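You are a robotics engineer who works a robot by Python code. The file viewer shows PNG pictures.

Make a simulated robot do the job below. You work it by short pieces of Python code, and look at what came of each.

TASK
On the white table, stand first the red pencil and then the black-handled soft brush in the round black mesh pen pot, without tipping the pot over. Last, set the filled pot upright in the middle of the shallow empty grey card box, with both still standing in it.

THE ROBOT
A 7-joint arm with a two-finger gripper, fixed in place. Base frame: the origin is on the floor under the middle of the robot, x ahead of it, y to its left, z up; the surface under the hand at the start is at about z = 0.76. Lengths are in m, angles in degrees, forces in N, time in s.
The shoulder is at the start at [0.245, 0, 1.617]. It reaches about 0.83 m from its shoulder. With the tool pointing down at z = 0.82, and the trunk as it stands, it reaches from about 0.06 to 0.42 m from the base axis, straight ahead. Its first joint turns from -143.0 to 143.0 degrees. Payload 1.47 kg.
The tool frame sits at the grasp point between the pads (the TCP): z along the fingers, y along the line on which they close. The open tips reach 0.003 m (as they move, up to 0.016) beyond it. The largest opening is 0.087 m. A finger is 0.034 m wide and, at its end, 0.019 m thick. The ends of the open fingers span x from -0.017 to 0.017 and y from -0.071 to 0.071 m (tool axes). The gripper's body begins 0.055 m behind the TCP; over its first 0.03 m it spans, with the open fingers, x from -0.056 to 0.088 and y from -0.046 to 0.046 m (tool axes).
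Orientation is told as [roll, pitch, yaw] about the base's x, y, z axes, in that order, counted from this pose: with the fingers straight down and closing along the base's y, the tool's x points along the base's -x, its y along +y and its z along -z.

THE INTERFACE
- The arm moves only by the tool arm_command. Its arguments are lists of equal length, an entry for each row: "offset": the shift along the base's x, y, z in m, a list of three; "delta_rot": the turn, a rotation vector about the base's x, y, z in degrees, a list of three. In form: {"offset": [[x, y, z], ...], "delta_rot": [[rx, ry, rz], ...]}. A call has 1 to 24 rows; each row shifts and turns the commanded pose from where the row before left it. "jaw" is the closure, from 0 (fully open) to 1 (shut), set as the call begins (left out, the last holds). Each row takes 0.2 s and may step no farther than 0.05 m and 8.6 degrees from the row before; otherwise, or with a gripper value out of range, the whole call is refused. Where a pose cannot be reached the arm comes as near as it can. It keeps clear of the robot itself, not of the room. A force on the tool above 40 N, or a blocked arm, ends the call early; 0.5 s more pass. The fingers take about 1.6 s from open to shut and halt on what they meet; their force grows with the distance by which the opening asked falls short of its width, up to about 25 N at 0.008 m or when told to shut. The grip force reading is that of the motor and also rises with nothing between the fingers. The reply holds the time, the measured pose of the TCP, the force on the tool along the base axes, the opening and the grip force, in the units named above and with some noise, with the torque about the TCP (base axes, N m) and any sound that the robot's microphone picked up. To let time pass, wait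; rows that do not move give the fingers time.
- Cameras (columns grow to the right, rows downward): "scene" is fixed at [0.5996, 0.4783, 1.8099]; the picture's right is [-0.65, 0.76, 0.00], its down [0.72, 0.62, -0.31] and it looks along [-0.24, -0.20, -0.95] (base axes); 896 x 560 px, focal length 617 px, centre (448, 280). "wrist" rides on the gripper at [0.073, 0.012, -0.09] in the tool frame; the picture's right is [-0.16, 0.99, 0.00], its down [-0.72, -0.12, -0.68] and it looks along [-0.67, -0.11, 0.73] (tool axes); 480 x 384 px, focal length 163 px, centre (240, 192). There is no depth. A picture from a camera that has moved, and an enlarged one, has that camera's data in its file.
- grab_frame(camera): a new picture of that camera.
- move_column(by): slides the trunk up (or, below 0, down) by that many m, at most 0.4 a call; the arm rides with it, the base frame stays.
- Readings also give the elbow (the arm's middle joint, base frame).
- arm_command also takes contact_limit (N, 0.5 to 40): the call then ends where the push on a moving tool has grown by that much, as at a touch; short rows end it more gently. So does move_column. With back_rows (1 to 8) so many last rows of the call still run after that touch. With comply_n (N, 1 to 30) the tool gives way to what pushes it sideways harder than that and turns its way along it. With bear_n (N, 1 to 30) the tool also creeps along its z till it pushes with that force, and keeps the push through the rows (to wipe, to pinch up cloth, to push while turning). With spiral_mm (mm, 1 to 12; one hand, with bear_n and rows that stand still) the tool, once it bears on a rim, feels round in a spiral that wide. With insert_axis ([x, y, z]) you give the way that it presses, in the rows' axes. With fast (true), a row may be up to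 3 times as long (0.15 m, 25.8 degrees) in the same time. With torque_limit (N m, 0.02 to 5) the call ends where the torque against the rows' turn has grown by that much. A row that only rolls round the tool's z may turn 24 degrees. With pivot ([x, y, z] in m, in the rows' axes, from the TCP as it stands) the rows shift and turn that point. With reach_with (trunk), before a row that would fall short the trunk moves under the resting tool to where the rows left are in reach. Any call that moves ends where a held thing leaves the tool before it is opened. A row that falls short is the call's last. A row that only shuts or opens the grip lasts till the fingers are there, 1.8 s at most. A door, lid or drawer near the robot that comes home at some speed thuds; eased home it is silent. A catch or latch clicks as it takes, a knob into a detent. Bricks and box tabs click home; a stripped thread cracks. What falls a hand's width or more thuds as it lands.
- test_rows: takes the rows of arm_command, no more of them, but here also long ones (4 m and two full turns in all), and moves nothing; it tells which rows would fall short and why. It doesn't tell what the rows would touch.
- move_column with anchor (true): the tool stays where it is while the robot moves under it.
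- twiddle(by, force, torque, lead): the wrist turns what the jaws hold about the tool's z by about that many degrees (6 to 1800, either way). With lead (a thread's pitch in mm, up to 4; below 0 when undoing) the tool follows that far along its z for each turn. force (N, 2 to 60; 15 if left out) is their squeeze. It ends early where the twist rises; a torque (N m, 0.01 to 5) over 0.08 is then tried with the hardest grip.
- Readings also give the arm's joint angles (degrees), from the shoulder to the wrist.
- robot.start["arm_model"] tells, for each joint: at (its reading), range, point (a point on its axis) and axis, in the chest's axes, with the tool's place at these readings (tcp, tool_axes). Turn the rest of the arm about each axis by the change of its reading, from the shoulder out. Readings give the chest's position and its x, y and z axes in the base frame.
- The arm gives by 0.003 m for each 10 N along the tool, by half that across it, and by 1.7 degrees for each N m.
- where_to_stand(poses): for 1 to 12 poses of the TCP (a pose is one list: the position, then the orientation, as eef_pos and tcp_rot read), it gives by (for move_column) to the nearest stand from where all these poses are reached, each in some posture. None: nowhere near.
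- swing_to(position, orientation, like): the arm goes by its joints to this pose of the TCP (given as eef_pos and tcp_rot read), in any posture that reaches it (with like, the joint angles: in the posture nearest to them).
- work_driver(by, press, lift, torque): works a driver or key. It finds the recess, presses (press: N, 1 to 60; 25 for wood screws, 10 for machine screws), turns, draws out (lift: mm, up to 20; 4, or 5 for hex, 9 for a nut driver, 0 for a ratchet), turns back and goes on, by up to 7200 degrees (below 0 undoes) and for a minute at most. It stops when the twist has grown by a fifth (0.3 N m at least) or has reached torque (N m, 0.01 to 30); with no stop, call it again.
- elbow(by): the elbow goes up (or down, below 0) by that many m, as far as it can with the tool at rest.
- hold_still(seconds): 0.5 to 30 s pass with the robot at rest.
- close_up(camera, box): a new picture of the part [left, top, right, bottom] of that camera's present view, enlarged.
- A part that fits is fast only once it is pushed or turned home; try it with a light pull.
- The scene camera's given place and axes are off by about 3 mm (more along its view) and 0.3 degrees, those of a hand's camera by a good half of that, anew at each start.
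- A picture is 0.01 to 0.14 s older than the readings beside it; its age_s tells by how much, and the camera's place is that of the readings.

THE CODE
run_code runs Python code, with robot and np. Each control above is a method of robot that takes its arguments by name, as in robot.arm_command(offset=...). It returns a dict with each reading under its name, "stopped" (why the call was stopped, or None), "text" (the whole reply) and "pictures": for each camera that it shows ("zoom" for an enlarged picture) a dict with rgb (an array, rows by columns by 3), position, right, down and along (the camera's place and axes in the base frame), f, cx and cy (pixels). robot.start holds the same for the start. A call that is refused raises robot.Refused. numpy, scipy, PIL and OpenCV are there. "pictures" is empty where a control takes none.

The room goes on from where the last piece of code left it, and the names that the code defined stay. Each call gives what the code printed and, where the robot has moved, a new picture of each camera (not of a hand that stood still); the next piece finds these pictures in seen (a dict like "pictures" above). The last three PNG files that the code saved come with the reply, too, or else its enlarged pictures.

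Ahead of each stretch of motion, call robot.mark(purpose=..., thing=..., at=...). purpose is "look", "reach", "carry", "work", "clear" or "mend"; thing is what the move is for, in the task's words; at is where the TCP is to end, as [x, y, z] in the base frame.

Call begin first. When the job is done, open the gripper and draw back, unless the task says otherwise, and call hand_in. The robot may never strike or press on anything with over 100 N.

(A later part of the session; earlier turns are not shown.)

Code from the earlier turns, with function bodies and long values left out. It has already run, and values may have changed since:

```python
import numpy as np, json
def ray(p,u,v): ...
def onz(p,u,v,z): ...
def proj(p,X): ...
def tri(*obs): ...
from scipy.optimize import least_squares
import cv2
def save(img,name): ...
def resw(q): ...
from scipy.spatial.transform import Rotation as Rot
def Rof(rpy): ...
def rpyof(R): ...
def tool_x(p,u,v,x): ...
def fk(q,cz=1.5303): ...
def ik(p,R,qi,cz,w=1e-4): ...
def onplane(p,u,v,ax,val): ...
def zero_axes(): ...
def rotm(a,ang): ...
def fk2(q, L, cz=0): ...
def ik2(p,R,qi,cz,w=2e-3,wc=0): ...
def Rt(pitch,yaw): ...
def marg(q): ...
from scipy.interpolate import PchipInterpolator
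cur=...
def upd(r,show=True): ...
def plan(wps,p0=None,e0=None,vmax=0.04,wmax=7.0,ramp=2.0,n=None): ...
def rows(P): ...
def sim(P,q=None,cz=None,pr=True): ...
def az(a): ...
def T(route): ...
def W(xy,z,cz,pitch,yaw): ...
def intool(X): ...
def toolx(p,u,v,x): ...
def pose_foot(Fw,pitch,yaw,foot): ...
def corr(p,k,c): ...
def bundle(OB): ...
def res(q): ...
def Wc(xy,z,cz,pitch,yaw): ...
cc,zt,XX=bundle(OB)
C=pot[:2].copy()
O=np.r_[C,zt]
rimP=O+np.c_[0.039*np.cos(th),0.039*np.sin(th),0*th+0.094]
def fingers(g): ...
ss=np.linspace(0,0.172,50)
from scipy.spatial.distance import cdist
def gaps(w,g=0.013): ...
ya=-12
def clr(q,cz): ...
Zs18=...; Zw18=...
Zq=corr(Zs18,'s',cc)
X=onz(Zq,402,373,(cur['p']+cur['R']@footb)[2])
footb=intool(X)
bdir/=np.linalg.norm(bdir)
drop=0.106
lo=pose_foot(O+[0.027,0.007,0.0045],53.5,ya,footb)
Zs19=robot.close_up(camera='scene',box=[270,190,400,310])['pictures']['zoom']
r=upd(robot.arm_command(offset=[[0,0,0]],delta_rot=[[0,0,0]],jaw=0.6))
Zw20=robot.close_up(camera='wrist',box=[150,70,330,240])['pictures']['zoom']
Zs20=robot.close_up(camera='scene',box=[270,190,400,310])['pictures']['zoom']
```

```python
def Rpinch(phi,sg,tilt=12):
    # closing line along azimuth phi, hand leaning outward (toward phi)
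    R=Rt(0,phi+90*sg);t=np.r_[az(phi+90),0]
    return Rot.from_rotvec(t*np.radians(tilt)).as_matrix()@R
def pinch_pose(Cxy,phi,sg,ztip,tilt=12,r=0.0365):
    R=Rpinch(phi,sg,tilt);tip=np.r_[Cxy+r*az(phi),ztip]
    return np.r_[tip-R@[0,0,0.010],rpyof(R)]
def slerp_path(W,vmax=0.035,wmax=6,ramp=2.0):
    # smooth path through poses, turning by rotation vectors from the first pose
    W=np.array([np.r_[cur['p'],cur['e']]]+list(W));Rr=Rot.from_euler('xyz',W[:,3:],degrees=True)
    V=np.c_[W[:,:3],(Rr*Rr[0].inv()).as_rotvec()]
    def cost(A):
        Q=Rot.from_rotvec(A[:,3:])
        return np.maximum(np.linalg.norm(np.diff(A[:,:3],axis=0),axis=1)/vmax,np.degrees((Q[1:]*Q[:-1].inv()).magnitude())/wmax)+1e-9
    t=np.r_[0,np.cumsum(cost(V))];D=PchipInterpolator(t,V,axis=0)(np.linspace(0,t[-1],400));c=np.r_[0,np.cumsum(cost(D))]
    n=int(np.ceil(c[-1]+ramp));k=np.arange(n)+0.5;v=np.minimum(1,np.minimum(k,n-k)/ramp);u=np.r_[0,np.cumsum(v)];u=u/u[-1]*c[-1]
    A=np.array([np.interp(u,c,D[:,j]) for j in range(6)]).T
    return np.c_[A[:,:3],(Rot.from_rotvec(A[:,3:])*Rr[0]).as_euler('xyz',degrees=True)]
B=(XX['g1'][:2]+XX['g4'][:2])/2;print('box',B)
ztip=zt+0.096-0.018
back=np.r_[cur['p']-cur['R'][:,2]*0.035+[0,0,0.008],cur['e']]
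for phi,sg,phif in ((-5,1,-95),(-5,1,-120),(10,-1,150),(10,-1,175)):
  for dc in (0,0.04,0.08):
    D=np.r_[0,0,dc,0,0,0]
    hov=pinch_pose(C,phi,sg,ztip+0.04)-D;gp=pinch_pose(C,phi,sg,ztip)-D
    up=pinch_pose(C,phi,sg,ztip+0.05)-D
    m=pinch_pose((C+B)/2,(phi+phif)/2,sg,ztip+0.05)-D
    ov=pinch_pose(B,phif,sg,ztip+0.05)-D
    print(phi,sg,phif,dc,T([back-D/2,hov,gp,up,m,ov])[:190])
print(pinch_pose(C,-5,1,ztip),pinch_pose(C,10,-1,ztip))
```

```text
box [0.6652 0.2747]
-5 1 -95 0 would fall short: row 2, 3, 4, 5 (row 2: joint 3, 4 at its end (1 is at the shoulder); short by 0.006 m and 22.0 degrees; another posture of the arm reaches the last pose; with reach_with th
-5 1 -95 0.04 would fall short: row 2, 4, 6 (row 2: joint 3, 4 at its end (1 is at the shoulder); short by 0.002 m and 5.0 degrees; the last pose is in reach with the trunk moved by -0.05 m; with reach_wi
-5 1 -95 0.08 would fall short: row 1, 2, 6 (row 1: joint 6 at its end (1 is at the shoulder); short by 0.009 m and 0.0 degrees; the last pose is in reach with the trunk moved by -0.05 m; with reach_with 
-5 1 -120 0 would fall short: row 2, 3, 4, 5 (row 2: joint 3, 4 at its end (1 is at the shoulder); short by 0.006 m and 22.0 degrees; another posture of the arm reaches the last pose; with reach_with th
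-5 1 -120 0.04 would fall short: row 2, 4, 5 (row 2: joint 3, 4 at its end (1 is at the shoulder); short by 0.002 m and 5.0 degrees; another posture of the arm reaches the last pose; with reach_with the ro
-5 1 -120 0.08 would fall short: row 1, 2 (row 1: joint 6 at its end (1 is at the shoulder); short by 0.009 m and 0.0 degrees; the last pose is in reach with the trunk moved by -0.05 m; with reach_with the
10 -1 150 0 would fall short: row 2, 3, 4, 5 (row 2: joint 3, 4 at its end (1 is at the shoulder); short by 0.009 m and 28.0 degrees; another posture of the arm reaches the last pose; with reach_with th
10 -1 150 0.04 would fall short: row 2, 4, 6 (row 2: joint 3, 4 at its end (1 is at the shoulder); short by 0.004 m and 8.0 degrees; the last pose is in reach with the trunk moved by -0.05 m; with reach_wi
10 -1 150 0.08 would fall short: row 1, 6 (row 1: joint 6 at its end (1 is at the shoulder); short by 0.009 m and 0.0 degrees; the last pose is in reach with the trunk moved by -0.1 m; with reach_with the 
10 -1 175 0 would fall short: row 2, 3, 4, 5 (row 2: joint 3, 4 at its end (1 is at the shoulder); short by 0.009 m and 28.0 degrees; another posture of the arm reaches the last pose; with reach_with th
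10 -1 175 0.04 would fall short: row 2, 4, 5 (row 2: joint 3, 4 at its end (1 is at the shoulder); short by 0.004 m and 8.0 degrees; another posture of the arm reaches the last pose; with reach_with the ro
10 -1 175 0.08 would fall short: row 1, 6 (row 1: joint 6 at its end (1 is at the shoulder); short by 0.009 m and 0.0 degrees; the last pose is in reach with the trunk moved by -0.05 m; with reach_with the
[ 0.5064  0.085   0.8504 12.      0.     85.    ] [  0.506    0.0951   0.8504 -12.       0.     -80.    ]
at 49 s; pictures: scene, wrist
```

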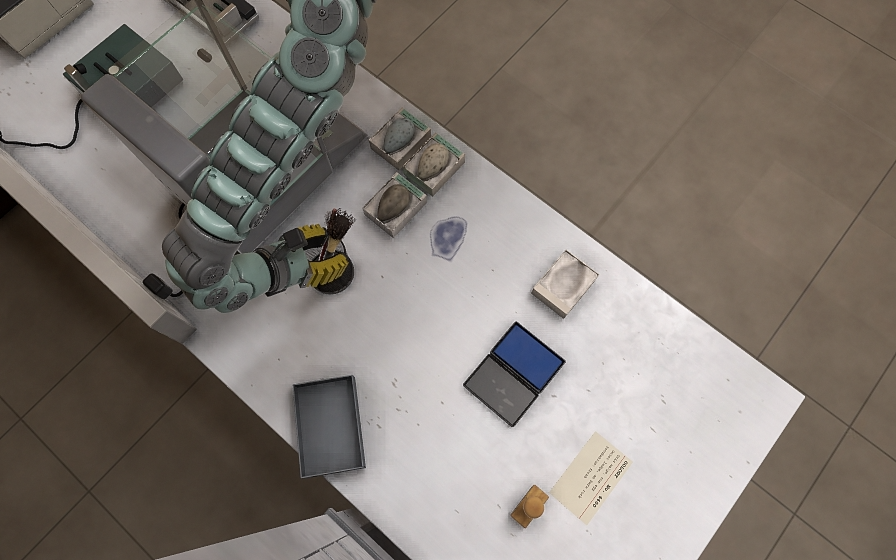

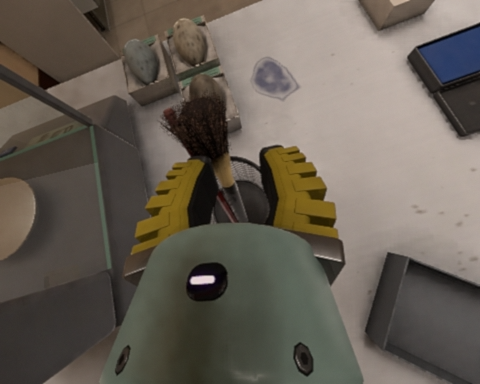

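```python
def Dz(d): return np.r_[0,0,d,0,0,0]
for phi,sg,phif in ((-5,1,-100),(-5,1,-125),(10,-1,150),(10,-1,175)):
  for dc in (0.08,0.10):
    hov=pinch_pose(C,phi,sg,ztip+0.04)-Dz(dc);gp=pinch_pose(C,phi,sg,ztip)-Dz(dc)
    P=slerp_path([hov])
    t1=robot.test_rows(**rows(np.vstack([P,gp])))['text'][:110]
    print(phi,sg,phif,dc,len(P)-1,t1)
    for hb in (0.07,0.09,0.11,0.13):
        up=pinch_pose(C+[0.005,0.005],phi,sg,ztip+0.03)-Dz(dc)
        m=pinch_pose((C+B)/2,(phi+phif)/2,sg,ztip+0.03+(hb-0.03)*0.6)-Dz(dc)
        ov=pinch_pose(B,phif,sg,ztip+hb)-Dz(dc)
        print('    ',hb,T([hov,gp,up,m,ov])[:110])
```

```text
-5 1 -100 0.08 20 every row is in reach
     0.07 would fall short: row 5 (row 5: the arm can't take that pose from this posture; short by 0.014 m and 6.0 degre
     0.09 every row is in reach
     0.11 every row is in reach
     0.13 every row is in reach
-5 1 -100 0.1 20 every row is in reach
     0.07 would fall short: row 5 (row 5: the arm can't take that pose from this posture; short by 0.042 m and 18.0 degr
     0.09 would fall short: row 5 (row 5: the arm can't take that pose from this posture; short by 0.017 m and 7.0 degre
     0.11 every row is in reach
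     0.13 every row is in reach
-5 1 -125 0.08 20 every row is in reach
     0.07 every row is in reach
     0.09 every row is in reach
     0.11 every row is in reach
     0.13 every row is in reach
-5 1 -125 0.1 20 every row is in reach
     0.07 every row is in reach
     0.09 every row is in reach
     0.11 every row is in reach
     0.13 every row is in reach
10 -1 150 0.08 16 every row is in reach
     0.07 would fall short: row 5 (row 5: the arm can't take that pose from this posture; short by 0.082 m and 58.0 degr
     0.09 would fall short: row 5 (row 5: the arm can't take that pose from this posture; short by 0.056 m and 39.0 degr
     0.11 would fall short: row 5 (row 5: the arm can't take that pose from this posture; short by 0.029 m and 20.0 degr
     0.13 every row is in reach
10 -1 150 0.1 16 every row is in reach
     0.07 would fall short: row 4, 5 (row 4: the arm can't take that pose from this posture; short by 0.015 m and 8.0 de
     0.09 would fall short: row 5 (row 5: the arm can't take that pose from this posture; short by 0.094 m and 66.0 degr
     0.11 would fall short: row 5 (row 5: the arm can't take that pose from this posture; short by 0.068 m and 47.0 degr
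     0.13 would fall short: row 5 (row 5: the arm can't take that pose from this posture; short by 0.035 m and 24.0 degr
10 -1 175 0.08 16 every row is in reach
     0.07 every row is in reach
     0.09 every row is in reach
     0.11 every row is in reach
     0.13 every row is in reach
10 -1 175 0.1 16 every row is in reach
     0.07 would fall short: row 5 (row 5: the arm can't take that pose from this posture; short by 0.048 m and 44.0 degr
     0.09 every row is in reach
     0.11 every row is in reach
     0.13 every row is in reach
at 49 s; pictures: scene, wrist
```

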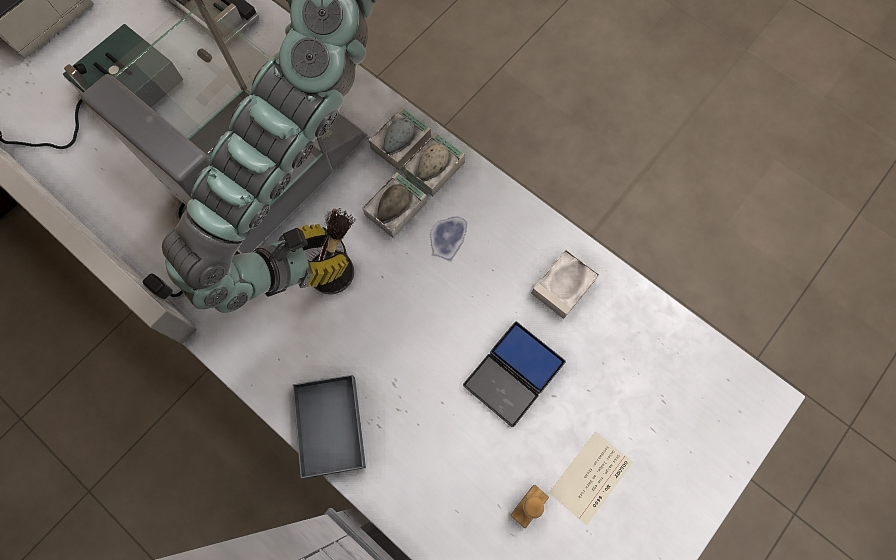

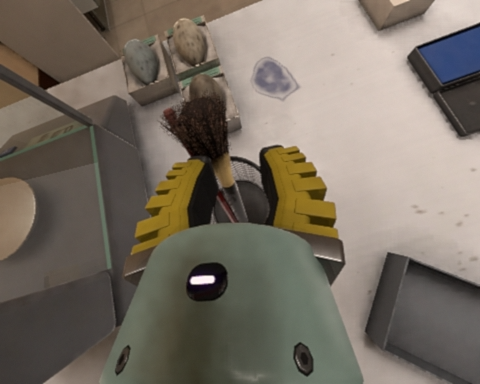

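```python
Sq=corr(Zs20,'s',cc);Wq=corr(Zw20,'w',cc)
f1,e=tri((Sq,429,283),(Wq,213,257));print('ferrule start',f1-O,e)
f2,e=tri((Sq,449,225),(Wq,196,196));print('ferrule end',f2-O,e)
f3,e=tri((Sq,445,93),(Wq,77,92));print('eraser',f3-O,e)
rimw=[(222,197),(250,200),(275,213),(288,228)]
print('rim r',[np.linalg.norm(onz(Wq,u,v,zt+0.094)[:2]-C) for u,v in rimw])
d=(f2-f1)/np.linalg.norm(f2-f1);print(d,np.degrees(np.arccos(d[2])))
bfoot=O+[0.031,0.006,0.004];d=(f2-bfoot)/np.linalg.norm(f2-bfoot);print(d,np.linalg.norm(f2-bfoot))
BR=bfoot+ss[:,None]*d;radv=np.interp(ss,[0,0.02,0.097,0.131,0.175],[0.003,0.0055,0.0063,0.0116,0.028])
def body():
    a=np.linspace(0,2*np.pi,24)
    pts=[[0.042*np.cos(t),0.046*np.sin(t),z] for t in a for z in(-0.055,-0.07,-0.09,-0.12,-0.15)]
    pts+=[[x,y,z] for x in(-0.056,-0.04) for y in(-.02,0,.02) for z in(-0.055,-0.075,-0.095)]
    pts+=[[x,y,z] for x in(0.05,0.07,0.105) for y in(-.008,.012,.034) for z in(-0.08,-0.1,-0.12)]
    return np.array(pts)
def hgaps(w,g):
    R=Rof(w[3:]);Fg=w[:3]+fingers(g)@R.T;Bd=w[:3]+body()@R.T
    return dict(f_br=round((cdist(BR,Fg).min(1)-radv).min(),3),b_br=round((cdist(BR,Bd).min(1)-radv).min(),3),f_rim=round(cdist(Fg,rimP).min()-.0025,3),ymin=round(Bd[:,1].min(),3))
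for dz in (0,0.02,0.04,0.08): print(dz,hgaps(np.r_[cur['p'],cur['e']]+Dz(dz),0.036))
phi=0;sg=1
hov=pinch_pose(C,phi,sg,ztip+0.036);gp=pinch_pose(C,phi,sg,ztip)
P=slerp_path([hov-Dz(0.08)])+Dz(0.08)
for w in P[::2]: print(np.round(w,3),hgaps(w,0.024))
print(gp,hgaps(gp,0.02),hgaps(gp,0.004))
```

```text
ferrule start [-0.0173  0.0012  0.0793] [np.float64(0.000771069149018332), np.float64(0.0007710691490184004)]
ferrule end [-0.0315  0.0057  0.1142] [np.float64(0.00020145087248251816), np.float64(0.00020145087248264314)]
eraser [-0.06   -0.0156  0.1463] [np.float64(0.00011983624453370551), np.float64(0.00011983624453370054)]
rim r [np.float64(0.03945941985827196), np.float64(0.039878281032357965), np.float64(0.03934941107866207), np.float64(0.03801864304134089)]
[-0.3748  0.1184  0.9195] 23.143303438495906
[-0.4932 -0.0026  0.8699] 0.1267093665182275
0 {'f_br': np.float64(-0.002), 'b_br': np.float64(0.051), 'f_rim': np.float64(0.005), 'ymin': np.float64(0.032)}
0.02 {'f_br': np.float64(-0.0), 'b_br': np.float64(0.062), 'f_rim': np.float64(0.025), 'ymin': np.float64(0.032)}
0.04 {'f_br': np.float64(0.005), 'b_br': np.float64(0.075), 'f_rim': np.float64(0.045), 'ymin': np.float64(0.032)}
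0.08 {'f_br': np.float64(0.028), 'b_br': np.float64(0.099), 'f_rim': np.float64(0.085), 'ymin': np.float64(0.032)}
[  0.466   0.102   0.967  -0.4    53.4   -12.3  ] {'f_br': np.float64(0.028), 'b_br': np.float64(0.099), 'f_rim': np.float64(0.085), 'ymin': np.float64(0.032)}
[ 0.468  0.101  0.962  4.361 51.659 -3.629] {'f_br': np.float64(0.028), 'b_br': np.float64(0.101), 'f_rim': np.float64(0.082), 'ymin': np.float64(0.037)}
[ 0.472  0.1    0.953 11.928 47.038 11.91 ] {'f_br': np.float64(0.027), 'b_br': np.float64(0.099), 'f_rim': np.float64(0.072), 'ymin': np.float64(0.046)}
[ 0.477  0.098  0.944 16.98  41.338 25.228] {'f_br': np.float64(0.025), 'b_br': np.float64(0.093), 'f_rim': np.float64(0.06), 'ymin': np.float64(0.053)}
[ 0.481  0.097  0.936 19.916 34.993 36.836] {'f_br': np.float64(0.02), 'b_br': np.float64(0.086), 'f_rim': np.float64(0.049), 'ymin': np.float64(0.042)}
[ 0.486  0.095  0.927 21.154 28.325 47.277] {'f_br': np.float64(0.015), 'b_br': np.float64(0.078), 'f_rim': np.float64(0.038), 'ymin': np.float64(0.028)}
[ 0.491  0.094  0.918 21.01  21.576 57.007] {'f_br': np.float64(0.014), 'b_br': np.float64(0.069), 'f_rim': np.float64(0.03), 'ymin': np.float64(0.014)}
[ 0.495  0.092  0.909 19.696 14.942 66.386] {'f_br': np.float64(0.014), 'b_br': np.float64(0.06), 'f_rim': np.float64(0.025), 'ymin': np.float64(0.003)}
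[ 0.5    0.091  0.9   17.339  8.598 75.694] {'f_br': np.float64(0.018), 'b_br': np.float64(0.051), 'f_rim': np.float64(0.022), 'ymin': np.float64(-0.007)}
[ 0.504  0.089  0.891 14.012  2.715 85.157] {'f_br': np.float64(0.022), 'b_br': np.float64(0.044), 'f_rim': np.float64(0.017), 'ymin': np.float64(-0.014)}
[ 0.507  0.088  0.886 12.     0.    90.   ] {'f_br': np.float64(0.023), 'b_br': np.float64(0.041), 'f_rim': np.float64(0.015), 'ymin': np.float64(-0.017)}
[ 0.5066  0.0884  0.8504 12.      0.     90.    ] {'f_br': np.float64(0.01), 'b_br': np.float64(0.031), 'f_rim': np.float64(0.006), 'ymin': np.float64(-0.017)} {'f_br': np.float64(0.016), 'b_br': np.float64(0.031), 'f_rim': np.float64(0.001), 'ymin': np.float64(-0.017)}
at 49 s; pictures: none, as the robot has not moved
```

```python
from scipy.spatial.transform import Slerp
sl=Slerp([0,1],Rot.from_euler('xyz',[cur['e'],hov[3:]],degrees=True))
def mixpose(p,f): return np.r_[p,sl(f).as_euler('xyz',degrees=True)]
b1=mixpose(cur['p']+[0.018,-0.002,0.012],0.04)
for f,z in ((0.3,0.915),(0.35,0.915),(0.4,0.912),(0.45,0.908)):
    A=mixpose([0.50,0.096,z],f)
    P1=slerp_path([b1,A],vmax=0.015,wmax=6)
    for dc in (0.07,0.08):
        print(f,z,dc,len(P1)-1,robot.test_rows(**rows(np.vstack([P1,A-Dz(dc),hov-Dz(dc),gp-Dz(dc)])))['text'][:150])
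    print([ (hgaps(w,0.036)['f_br'],hgaps(w,0.036)['f_rim']) for w in P1])
```

```text
0.3 0.915 0.07 9 would fall short: row 10 (row 10: the arm can't take that pose from this posture; short by 0.005 m and 0.0 degrees; another posture of the arm reaches
0.3 0.915 0.08 9 would fall short: row 10 (row 10: the arm can't take that pose from this posture; short by 0.016 m and 0.0 degrees; another posture of the arm reaches
[(np.float64(-0.002), np.float64(0.005)), (np.float64(0.001), np.float64(0.007)), (np.float64(0.01), np.float64(0.013)), (np.float64(0.021), np.float64(0.021)), (np.float64(0.03), np.float64(0.023)), (np.float64(0.036), np.float64(0.025)), (np.float64(0.037), np.float64(0.026)), (np.float64(0.036), np.float64(0.027)), (np.float64(0.035), np.float64(0.027)), (np.float64(0.034), np.float64(0.027))]
0.35 0.915 0.07 9 every row is in reach
0.35 0.915 0.08 9 would fall short: row 10 (row 10: the arm can't take that pose from this posture; short by 0.004 m and 0.0 degrees; another posture of the arm reaches
[(np.float64(-0.002), np.float64(0.005)), (np.float64(0.002), np.float64(0.008)), (np.float64(0.012), np.float64(0.014)), (np.float64(0.024), np.float64(0.022)), (np.float64(0.032), np.float64(0.023)), (np.float64(0.036), np.float64(0.024)), (np.float64(0.035), np.float64(0.026)), (np.float64(0.034), np.float64(0.027)), (np.float64(0.033), np.float64(0.027)), (np.float64(0.032), np.float64(0.027))]
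0.4 0.912 0.07 10 every row is in reach
0.4 0.912 0.08 10 every row is in reach
[(np.float64(-0.002), np.float64(0.005)), (np.float64(0.002), np.float64(0.008)), (np.float64(0.011), np.float64(0.014)), (np.float64(0.023), np.float64(0.021)), (np.float64(0.03), np.float64(0.021)), (np.float64(0.035), np.float64(0.022)), (np.float64(0.035), np.float64(0.022)), (np.float64(0.033), np.float64(0.023)), (np.float64(0.032), np.float64(0.024)), (np.float64(0.029), np.float64(0.024)), (np.float64(0.029), np.float64(0.024))]
0.45 0.908 0.07 11 every row is in reach
0.45 0.908 0.08 11 every row is in reach
[(np.float64(-0.002), np.float64(0.005)), (np.float64(0.002), np.float64(0.008)), (np.float64(0.011), np.float64(0.014)), (np.float64(0.022), np.float64(0.02)), (np.float64(0.029), np.float64(0.02)), (np.float64(0.034), np.float64(0.019)), (np.float64(0.034), np.float64(0.019)), (np.float64(0.033), np.float64(0.019)), (np.float64(0.031), np.float64(0.02)), (np.float64(0.028), np.float64(0.021)), (np.float64(0.026), np.float64(0.021)), (np.float64(0.025), np.float64(0.021))]
at 49 s; pictures: scene, wrist
```

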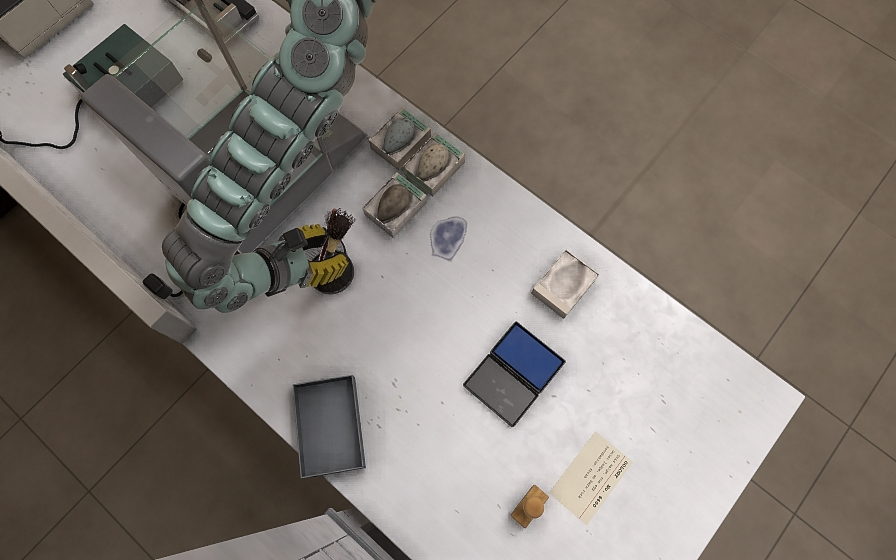

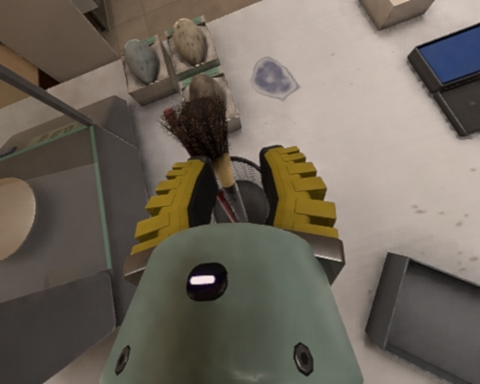

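```python
A=mixpose([0.50,0.096,0.911],0.44)
P1=slerp_path([b1,A],vmax=0.015,wmax=6)
t=robot.test_rows(**rows(np.vstack([P1,A-Dz(0.078),hov-Dz(0.078),gp-Dz(0.078)])))['text'];print(t)
if t.startswith('every'):
    robot.mark(purpose='clear',thing='black-handled soft brush',at=A[:3].round(3).tolist())
    r=upd(robot.arm_command(**rows(P1)))
    if r['stopped'] is None:
        robot.mark(purpose='reach',thing='black mesh pen pot',at=gp[:3].round(3).tolist())
        r=upd(robot.move_column(by=0.078,anchor=True))
    Zw21=robot.close_up(camera='wrist',box=[130,70,350,250])['pictures']['zoom']
    Zs21=robot.close_up(camera='scene',box=[270,190,400,310])['pictures']['zoom']
```

```text
every row is in reach
{'stopped': None, 'time_s': 51.5, 'eef_pos': [0.4996, 0.095, 0.9116], 'tcp_rot': [21.2, 31.8, 41.9], 'ft_force': [-0.2, -1.1, 0.1], 'moment': [0.0, 0.03, -0.03], 'finger_gap': 0.036, 'grip_force': 4.2, 'joint angles': [-37.1, 30.6, 16.2, -13.2, -1.4, -25.5, -30.0], 'elbow': [0.5504, 0.1004, 1.2207]} cz 1.3381 clr 0.152 1.007
{'stopped': None, 'time_s': 53.4, 'eef_pos': [0.4996, 0.0948, 0.9093], 'tcp_rot': [21.3, 32.0, 41.8], 'ft_force': [-0.2, -0.8, 0.0], 'moment': [0.02, 0.0, -0.03], 'finger_gap': 0.036, 'grip_force': 4.1, 'joint angles': [-33.7, 20.7, 10.6, -2.4, 13.2, -30.9, -28.2], 'elbow': [0.5191, 0.0916, 1.1974]} cz 1.4123 clr 0.151 1.005
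at 53 s; pictures: scene, wrist, 259_zoom.png, 260_zoom.png
```

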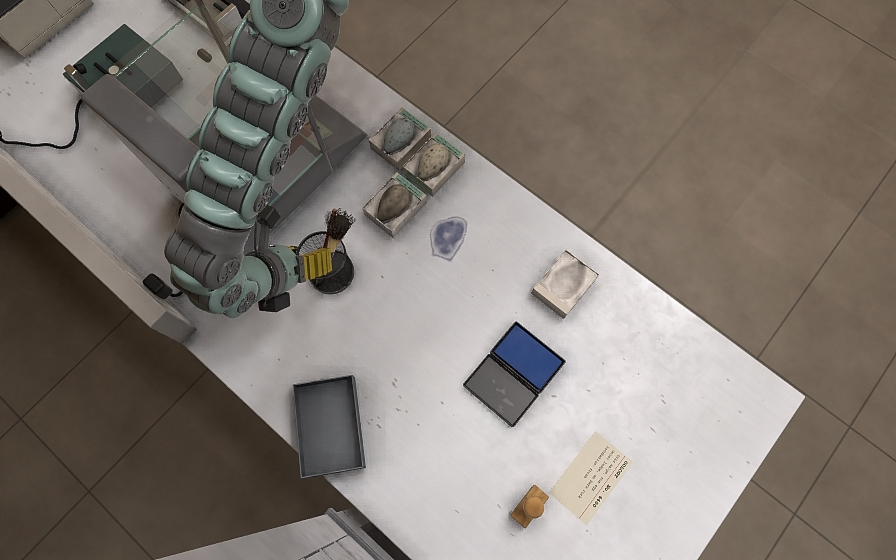

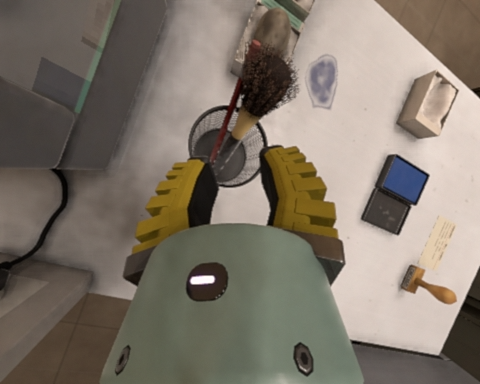

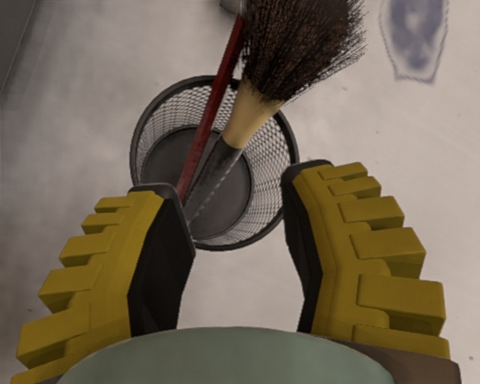

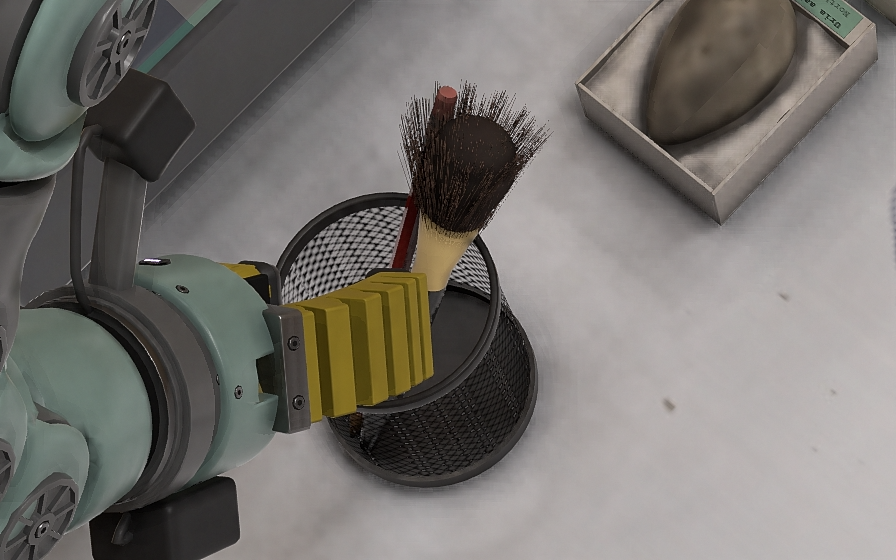

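```python
Zw22=robot.close_up(camera='wrist',box=[175,95,285,195])['pictures']['zoom']
def circ(Cxy,z,R,n=200):
    t=np.linspace(0,2*np.pi,n);return np.c_[Cxy[0]+R*np.cos(t),Cxy[1]+R*np.sin(t),0*t+z]
def overlay(Z,k,curves,name,sc=2):
    q=corr(Z,k,cc);im=cv2.resize(np.ascontiguousarray(Z['rgb']),None,fx=sc,fy=sc,interpolation=cv2.INTER_CUBIC)
    im=np.clip(255*(im/255.)**0.75,0,255).astype(np.uint8)
    for Pn,col in curves:
        for X in Pn:
            u,v=proj(q,X)*sc;cv2.circle(im,(int(round(u)),int(round(v))),1,col,-1)
    save(im,name)
overlay(Zw22,'w',[(circ(C,zt+0.094,0.0413,90),(0,255,0))],'rimw.png')
overlay(Zs21,'s',[(circ(C,zt+0.094,0.0413,90),(0,255,0)),(circ(C,zt+0.002,0.0415,90),(255,255,0))],'rims.png',1)
```

```text
at 53 s; pictures: rimw.png, rims.png
```

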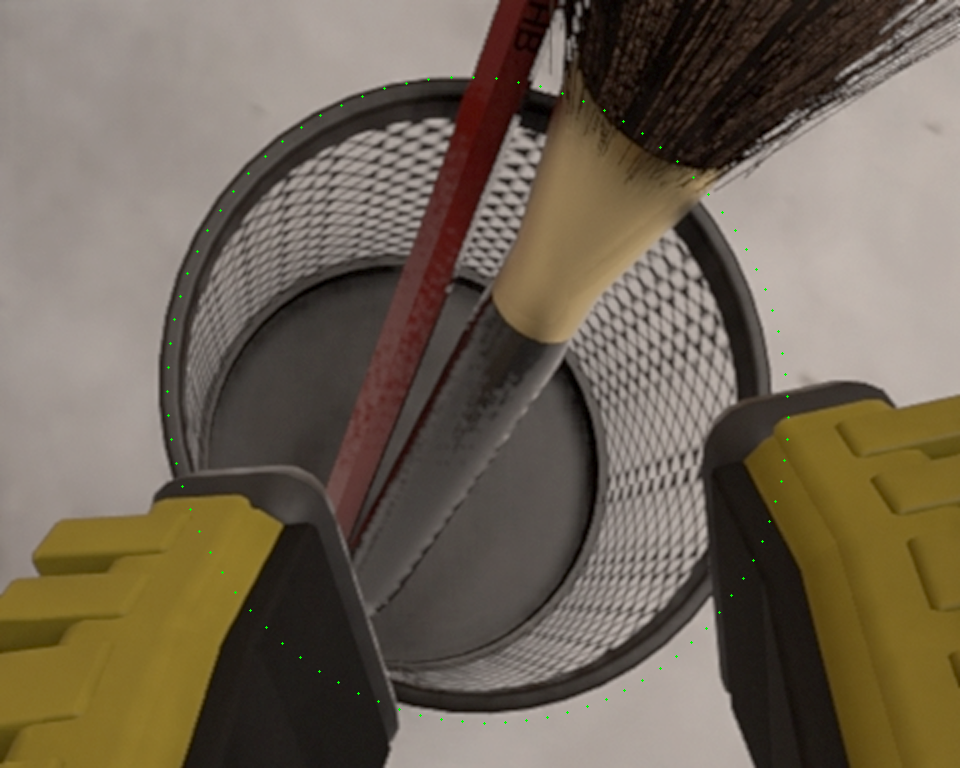

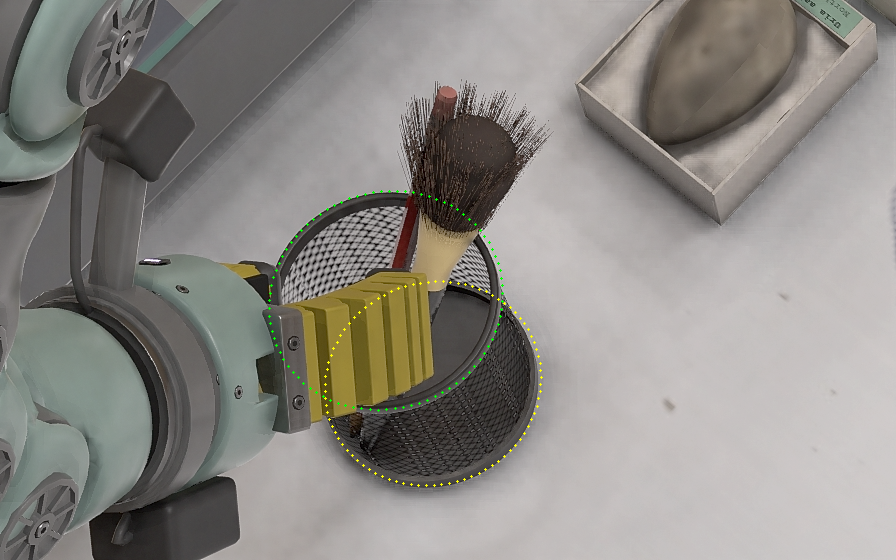

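```python
q=corr(Zw22,'w',cc)
pts=np.array([(160,380),(175,290),(230,185),(330,105),(440,77),(740,270),(771,380),(690,620),(600,685),(480,711),(400,700)])/2
f=least_squares(lambda x:[np.linalg.norm(onz(q,u,v,x[2])[:2]-x[:2])-0.0413 for u,v in pts],np.r_[C,0.856]);print(f.x,np.round(f.fun,4))
C2=f.x[:2]*0.7+C*0.3;print(C2)
ztip=0.8575-0.019
hov=pinch_pose(C2,0,1,ztip+0.034);gp=pinch_pose(C2,0,1,ztip)
P=slerp_path([hov],vmax=0.015,wmax=6)
t=robot.test_rows(**rows(np.vstack([P,gp])))['text'];print(len(P),t,[hgaps(w,0.03)['f_br'] for w in P])
if t.startswith('every'):
    robot.mark(purpose='reach',thing='black mesh pen pot',at=gp[:3].round(3).tolist())
    r=upd(robot.arm_command(**rows(P),jaw=0.75))
    Zw23=robot.close_up(camera='wrist',box=[165,85,335,235])['pictures']['zoom']
    Zs23=robot.close_up(camera='scene',box=[270,190,400,310])['pictures']['zoom']
    overlay(Zw23,'w',[(circ(C2,0.856,0.0413,90),(0,255,0))],'rimw.png')
    save(Zs23['rgb'],'s23.png')
```

```text
[0.4673 0.087  0.853 ] [ 0.0002 -0.0001 -0.0001  0.      0.0001 -0.0002  0.0001  0.0001  0.
 -0.     -0.0001]
[0.4675 0.0874]
14 every row is in reach [np.float64(0.026), np.float64(0.025), np.float64(0.024), np.float64(0.022), np.float64(0.021), np.float64(0.019), np.float64(0.018), np.float64(0.017), np.float64(0.017), np.float64(0.019), np.float64(0.019), np.float64(0.019), np.float64(0.018), np.float64(0.018)]
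{'stopped': None, 'time_s': 56.4, 'eef_pos': [0.5065, 0.0864, 0.8827], 'tcp_rot': [11.6, -0.3, 90.1], 'ft_force': [-0.5, -0.3, 0.1], 'moment': [0.01, -0.03, 0.0], 'finger_gap': 0.024, 'grip_force': 4.2, 'joint angles': [-49.6, 27.5, 24.0, -16.9, 12.5, -9.9, -100.4], 'elbow': [0.5108, 0.0956, 1.2451]} cz 1.4161 clr 0.133 1.003
at 56 s; pictures: scene, wrist, rimw.png, s23.png
```

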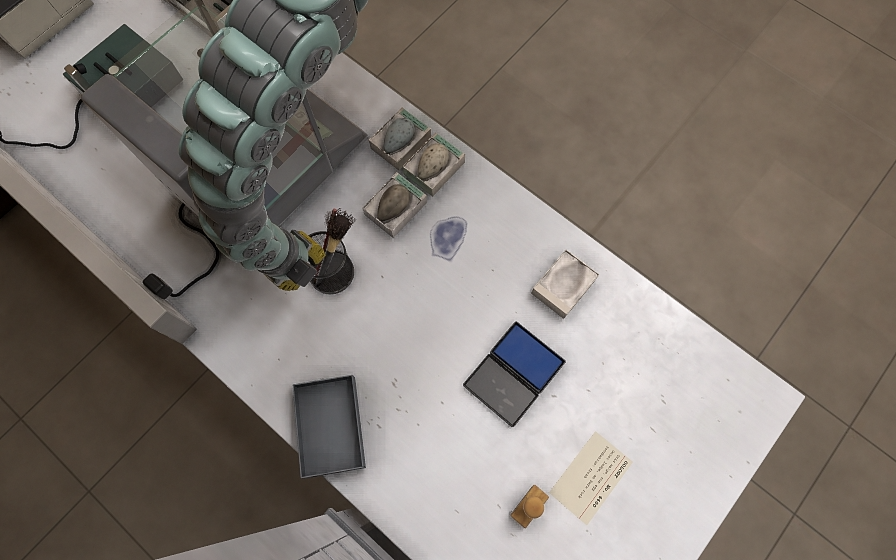

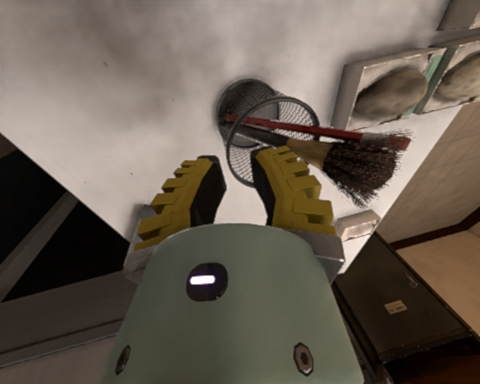

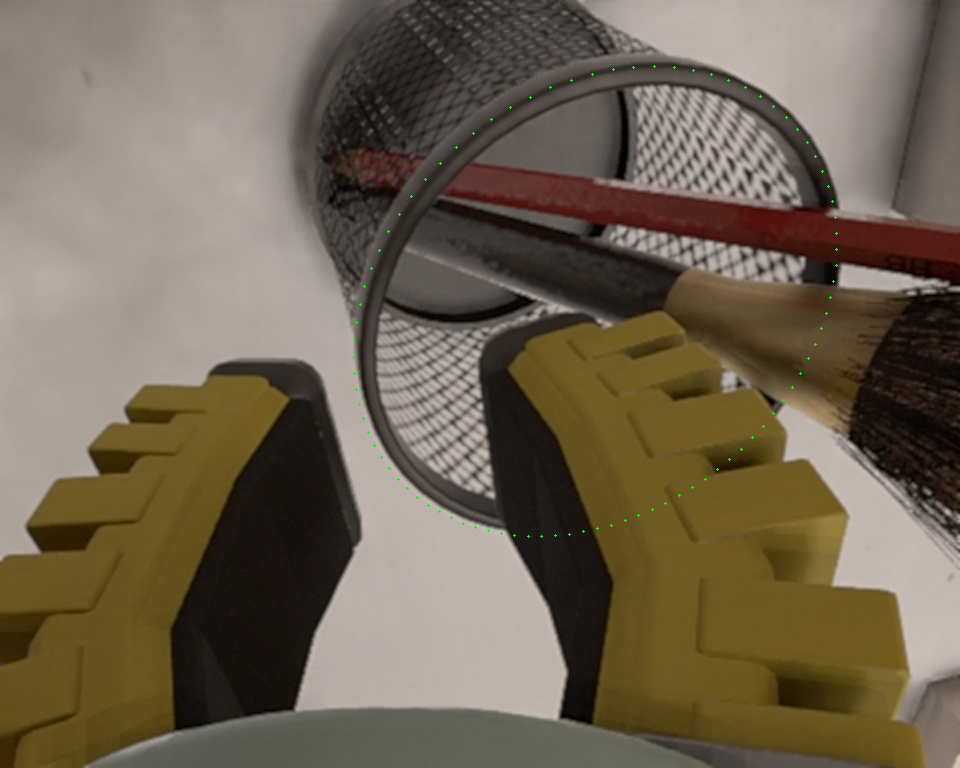

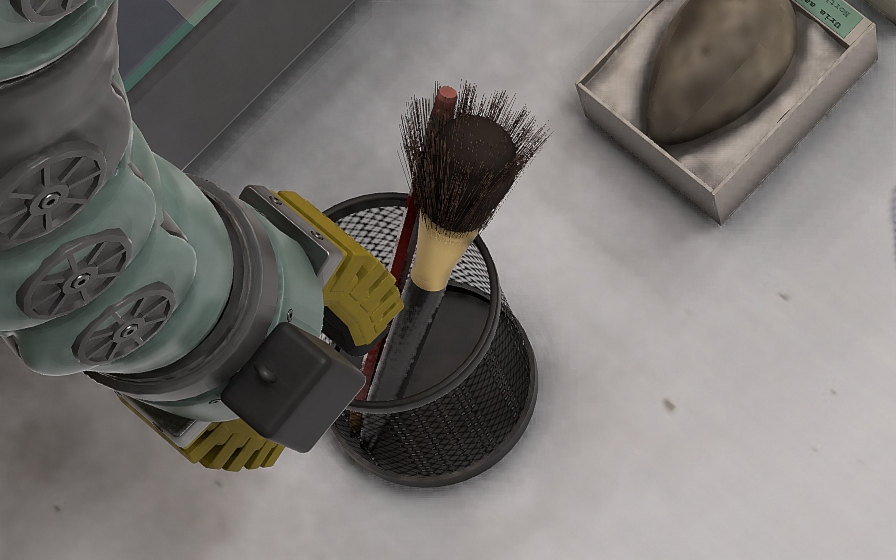

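```python
q=corr(Zw23,'w',cc)
pts=np.array([(358,345),(365,275),(420,165),(500,95),(570,65),(650,55),(750,80),(810,135),(838,205),(838,280),(380,440),(430,495),(495,527)])/2
f=least_squares(lambda x:[np.linalg.norm(onz(q,u,v,x[2])[:2]-x[:2])-0.0413 for u,v in pts],np.r_[C,0.856]);print(f.x,np.round(f.fun,4))
for u,v in [(316,372),(483,360),(288,398),(510,370)]:
    X=toolx(q,u/2,v/2,0.017);print(X,cur['p']+cur['R']@X)
for u,v in [(360,535)]:
    X=toolx(q,u/2,v/2,-0.017);print(X,cur['p']+cur['R']@X)
C3=f.x[:2].copy();ztip=f.x[2]+0.003-0.019
gp=pinch_pose(C3,0,1,ztip,r=0.037);print(gp,hgaps(gp,0.024))
P=slerp_path([gp],vmax=0.01)
print(robot.test_rows(**rows(P))['text'])
for phif in (-110,-125,-140):
  for hb in (0.06,0.075,0.09):
    up=pinch_pose(C3+[0.003,0.003],0,1,ztip+0.025,r=0.037)
    m=pinch_pose((C3+B)/2,phif/2,1,ztip+0.025+(hb-0.025)*0.7,r=0.037)
    ov=pinch_pose(B,phif,1,ztip+hb,r=0.037)
    print(phif,hb,T([gp,up,m,ov])[:140])
```

```text
[0.467  0.0859 0.8557] [-0.0006  0.      0.0007  0.0007  0.0002 -0.0003 -0.0005 -0.0004 -0.0001
  0.0005 -0.0004 -0.0004  0.0006]
[ 0.017  -0.0086  0.0067] [0.5136 0.0695 0.8743]
[0.017  0.0136 0.0041] [0.4923 0.0694 0.8814]
[ 0.017  -0.0118  0.0011] [0.5178 0.0694 0.8791]
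[0.017  0.0169 0.0008] [0.4898 0.0694 0.8852]
[-0.017  -0.0099  0.0116] [0.5139 0.1035 0.8694]
[ 0.5061  0.0859  0.8495 12.      0.     90.    ] {'f_br': np.float64(0.008), 'b_br': np.float64(0.031), 'f_rim': np.float64(0.006), 'ymin': np.float64(-0.019)}
every row is in reach
-110 0.06 would fall short: row 4 (row 4: the arm can't take that pose from this posture; short by 0.007 m and 3.0 degrees; the last pose is in reach 
-110 0.075 every row is in reach
-110 0.09 every row is in reach
-125 0.06 every row is in reach
-125 0.075 every row is in reach
-125 0.09 every row is in reach
-140 0.06 every row is in reach
-140 0.075 every row is in reach
-140 0.09 every row is in reach
at 56 s; pictures: scene, wrist
```

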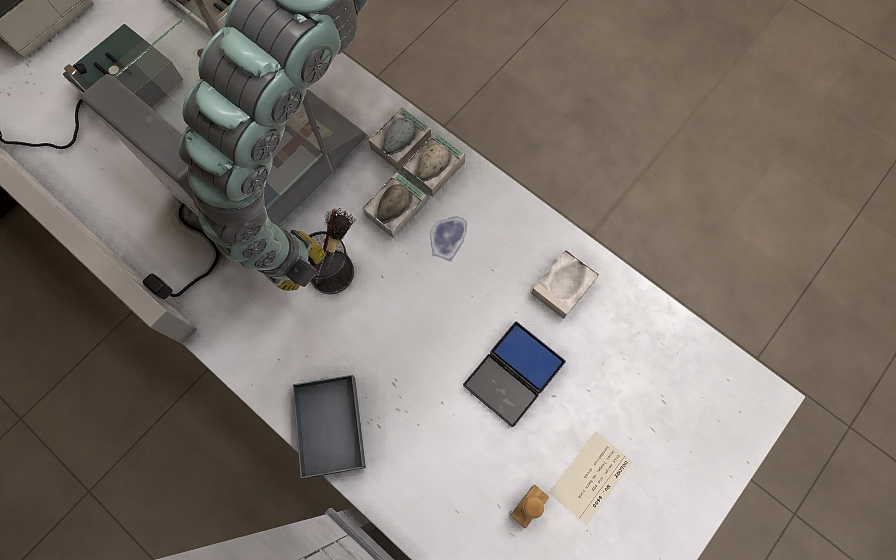

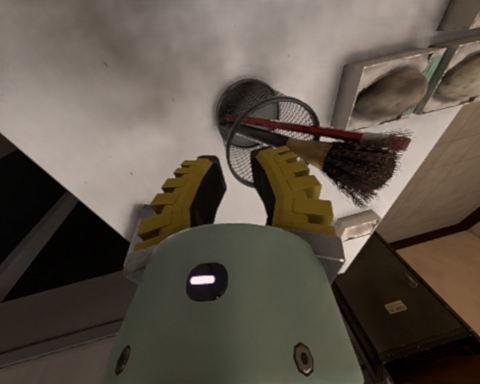

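```python
gp=np.array([0.5072,0.0868,0.8485,12,0,90])
robot.mark(purpose='reach',thing='black mesh pen pot',at=gp[:3].round(3).tolist())
P=slerp_path([gp],vmax=0.01)
r=upd(robot.arm_command(**rows(P),contact_limit=3))
if r['stopped'] is None:
    Zw24=robot.close_up(camera='wrist',box=[165,85,335,235])['pictures']['zoom']
    r=upd(robot.arm_command(offset=[[0,0,0]],delta_rot=[[0,0,0]],jaw=1))
Zw25=robot.close_up(camera='wrist',box=[165,85,335,235])['pictures']['zoom']
Zs25=robot.close_up(camera='scene',box=[270,190,400,310])['pictures']['zoom']
```

```text
{'stopped': None, 'time_s': 58.5, 'eef_pos': [0.5055, 0.0874, 0.8493], 'tcp_rot': [12.0, 0.1, 90.0], 'ft_force': [-0.2, -0.6, 0.0], 'moment': [-0.01, 0.01, 0.01], 'finger_gap': 0.024, 'grip_force': 4.3, 'joint angles': [-54.5, 22.8, 21.9, -12.6, 27.4, -13.1, -102.4], 'elbow': [0.4908, 0.1075, 1.2028]} cz 1.414 clr 0.134 0.968
{'stopped': None, 'time_s': 59.4, 'eef_pos': [0.5069, 0.0873, 0.8505], 'tcp_rot': [11.9, 0.1, 90.0], 'ft_force': [0.3, -0.4, 3.7], 'moment': [-0.03, -0.05, 0.0], 'finger_gap': 0.0007, 'grip_force': 21.7, 'joint angles': [-54.5, 22.9, 22.0, -12.7, 27.2, -13.0, -102.4], 'elbow': [0.4916, 0.1097, 1.2028]} cz 1.414 clr 0.134 0.969
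at 59 s; pictures: scene, wrist, 280_zoom.png, 282_zoom.png, 283_zoom.png
```

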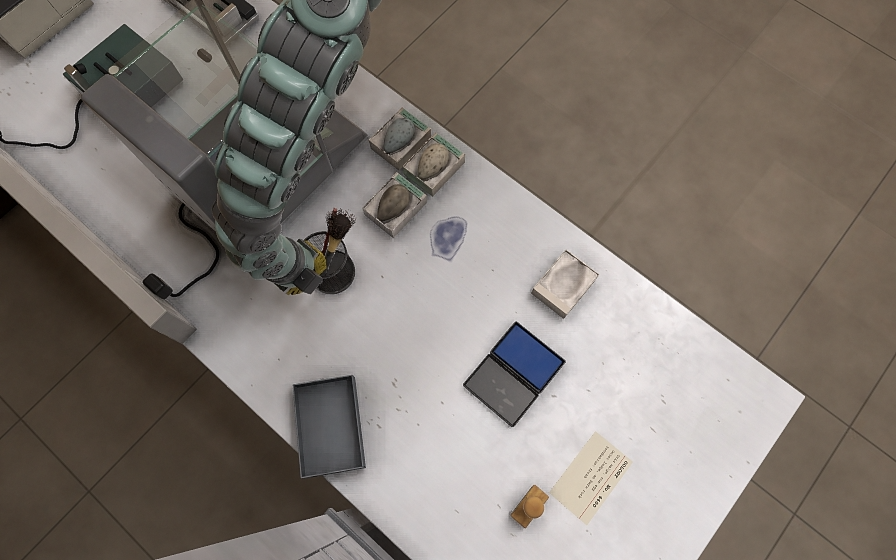

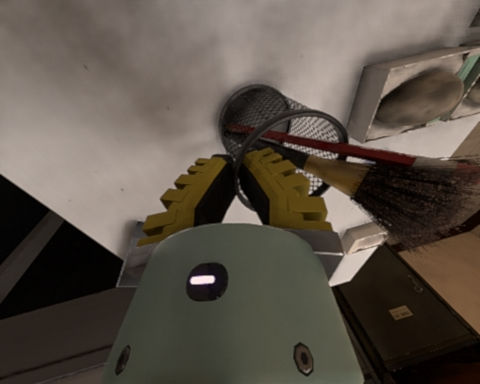

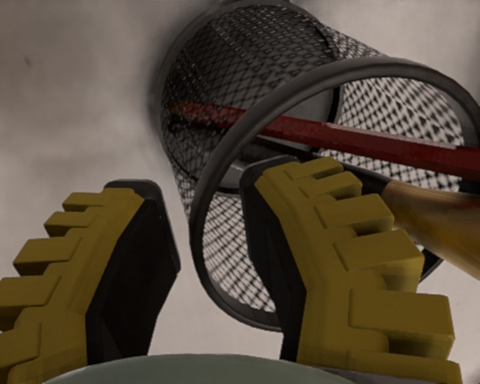

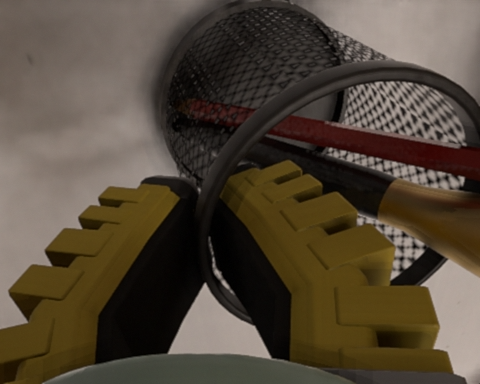

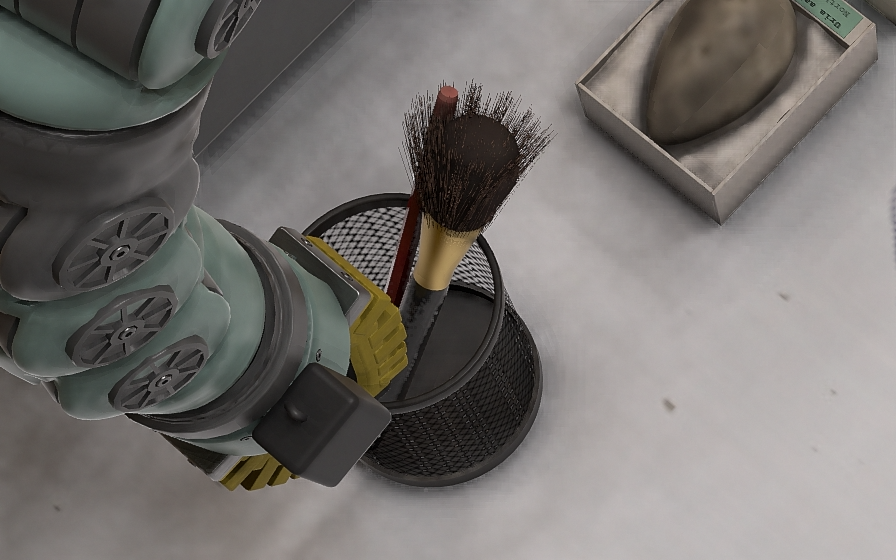

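```python
robot.mark(purpose='carry',thing='black mesh pen pot',at=[0.645,0.241,0.852])
pg=cur['p'].copy();Rg=cur['R'].copy()
r=upd(robot.arm_command(offset=[[0,0,.002],[0,0,.004],[0,0,.006],[0,0,.005],[0,0,.003]],delta_rot=[[0,0,0]]*5))
Zw26=robot.close_up(camera='wrist',box=[165,70,365,230])['pictures']['zoom']
Zs26=robot.close_up(camera='scene',box=[270,190,400,310])['pictures']['zoom']
dz=cur['p'][2]-pg[2];Cn=C3+[0.001,0.002]
overlay(Zw26,'w',[(circ(Cn,0.856+dz,0.0413,90),(0,255,0)),(circ(Cn,zt+0.002+dz,0.0415,90),(255,255,0))],'rimw.png')
overlay(Zs26,'s',[(circ(Cn,0.856+dz,0.0413,90),(0,255,0)),(circ(Cn,zt+0.002+dz,0.0415,90),(255,255,0))],'rims.png',1)
```

```text
{'stopped': None, 'time_s': 60.8, 'eef_pos': [0.5065, 0.086, 0.8694], 'tcp_rot': [11.9, 0.2, 90.0], 'ft_force': [-0.1, -0.4, -2.6], 'moment': [0.03, -0.13, 0.02], 'finger_gap': 0.0, 'grip_force': 21.5, 'joint angles': [-62.5, 24.1, 27.9, -13.4, 24.4, -13.7, -104.1], 'elbow': [0.4852, 0.1151, 1.2228]} cz 1.4123 clr 0.135 0.989
at 61 s; pictures: scene, wrist, rimw.png, rims.png
```

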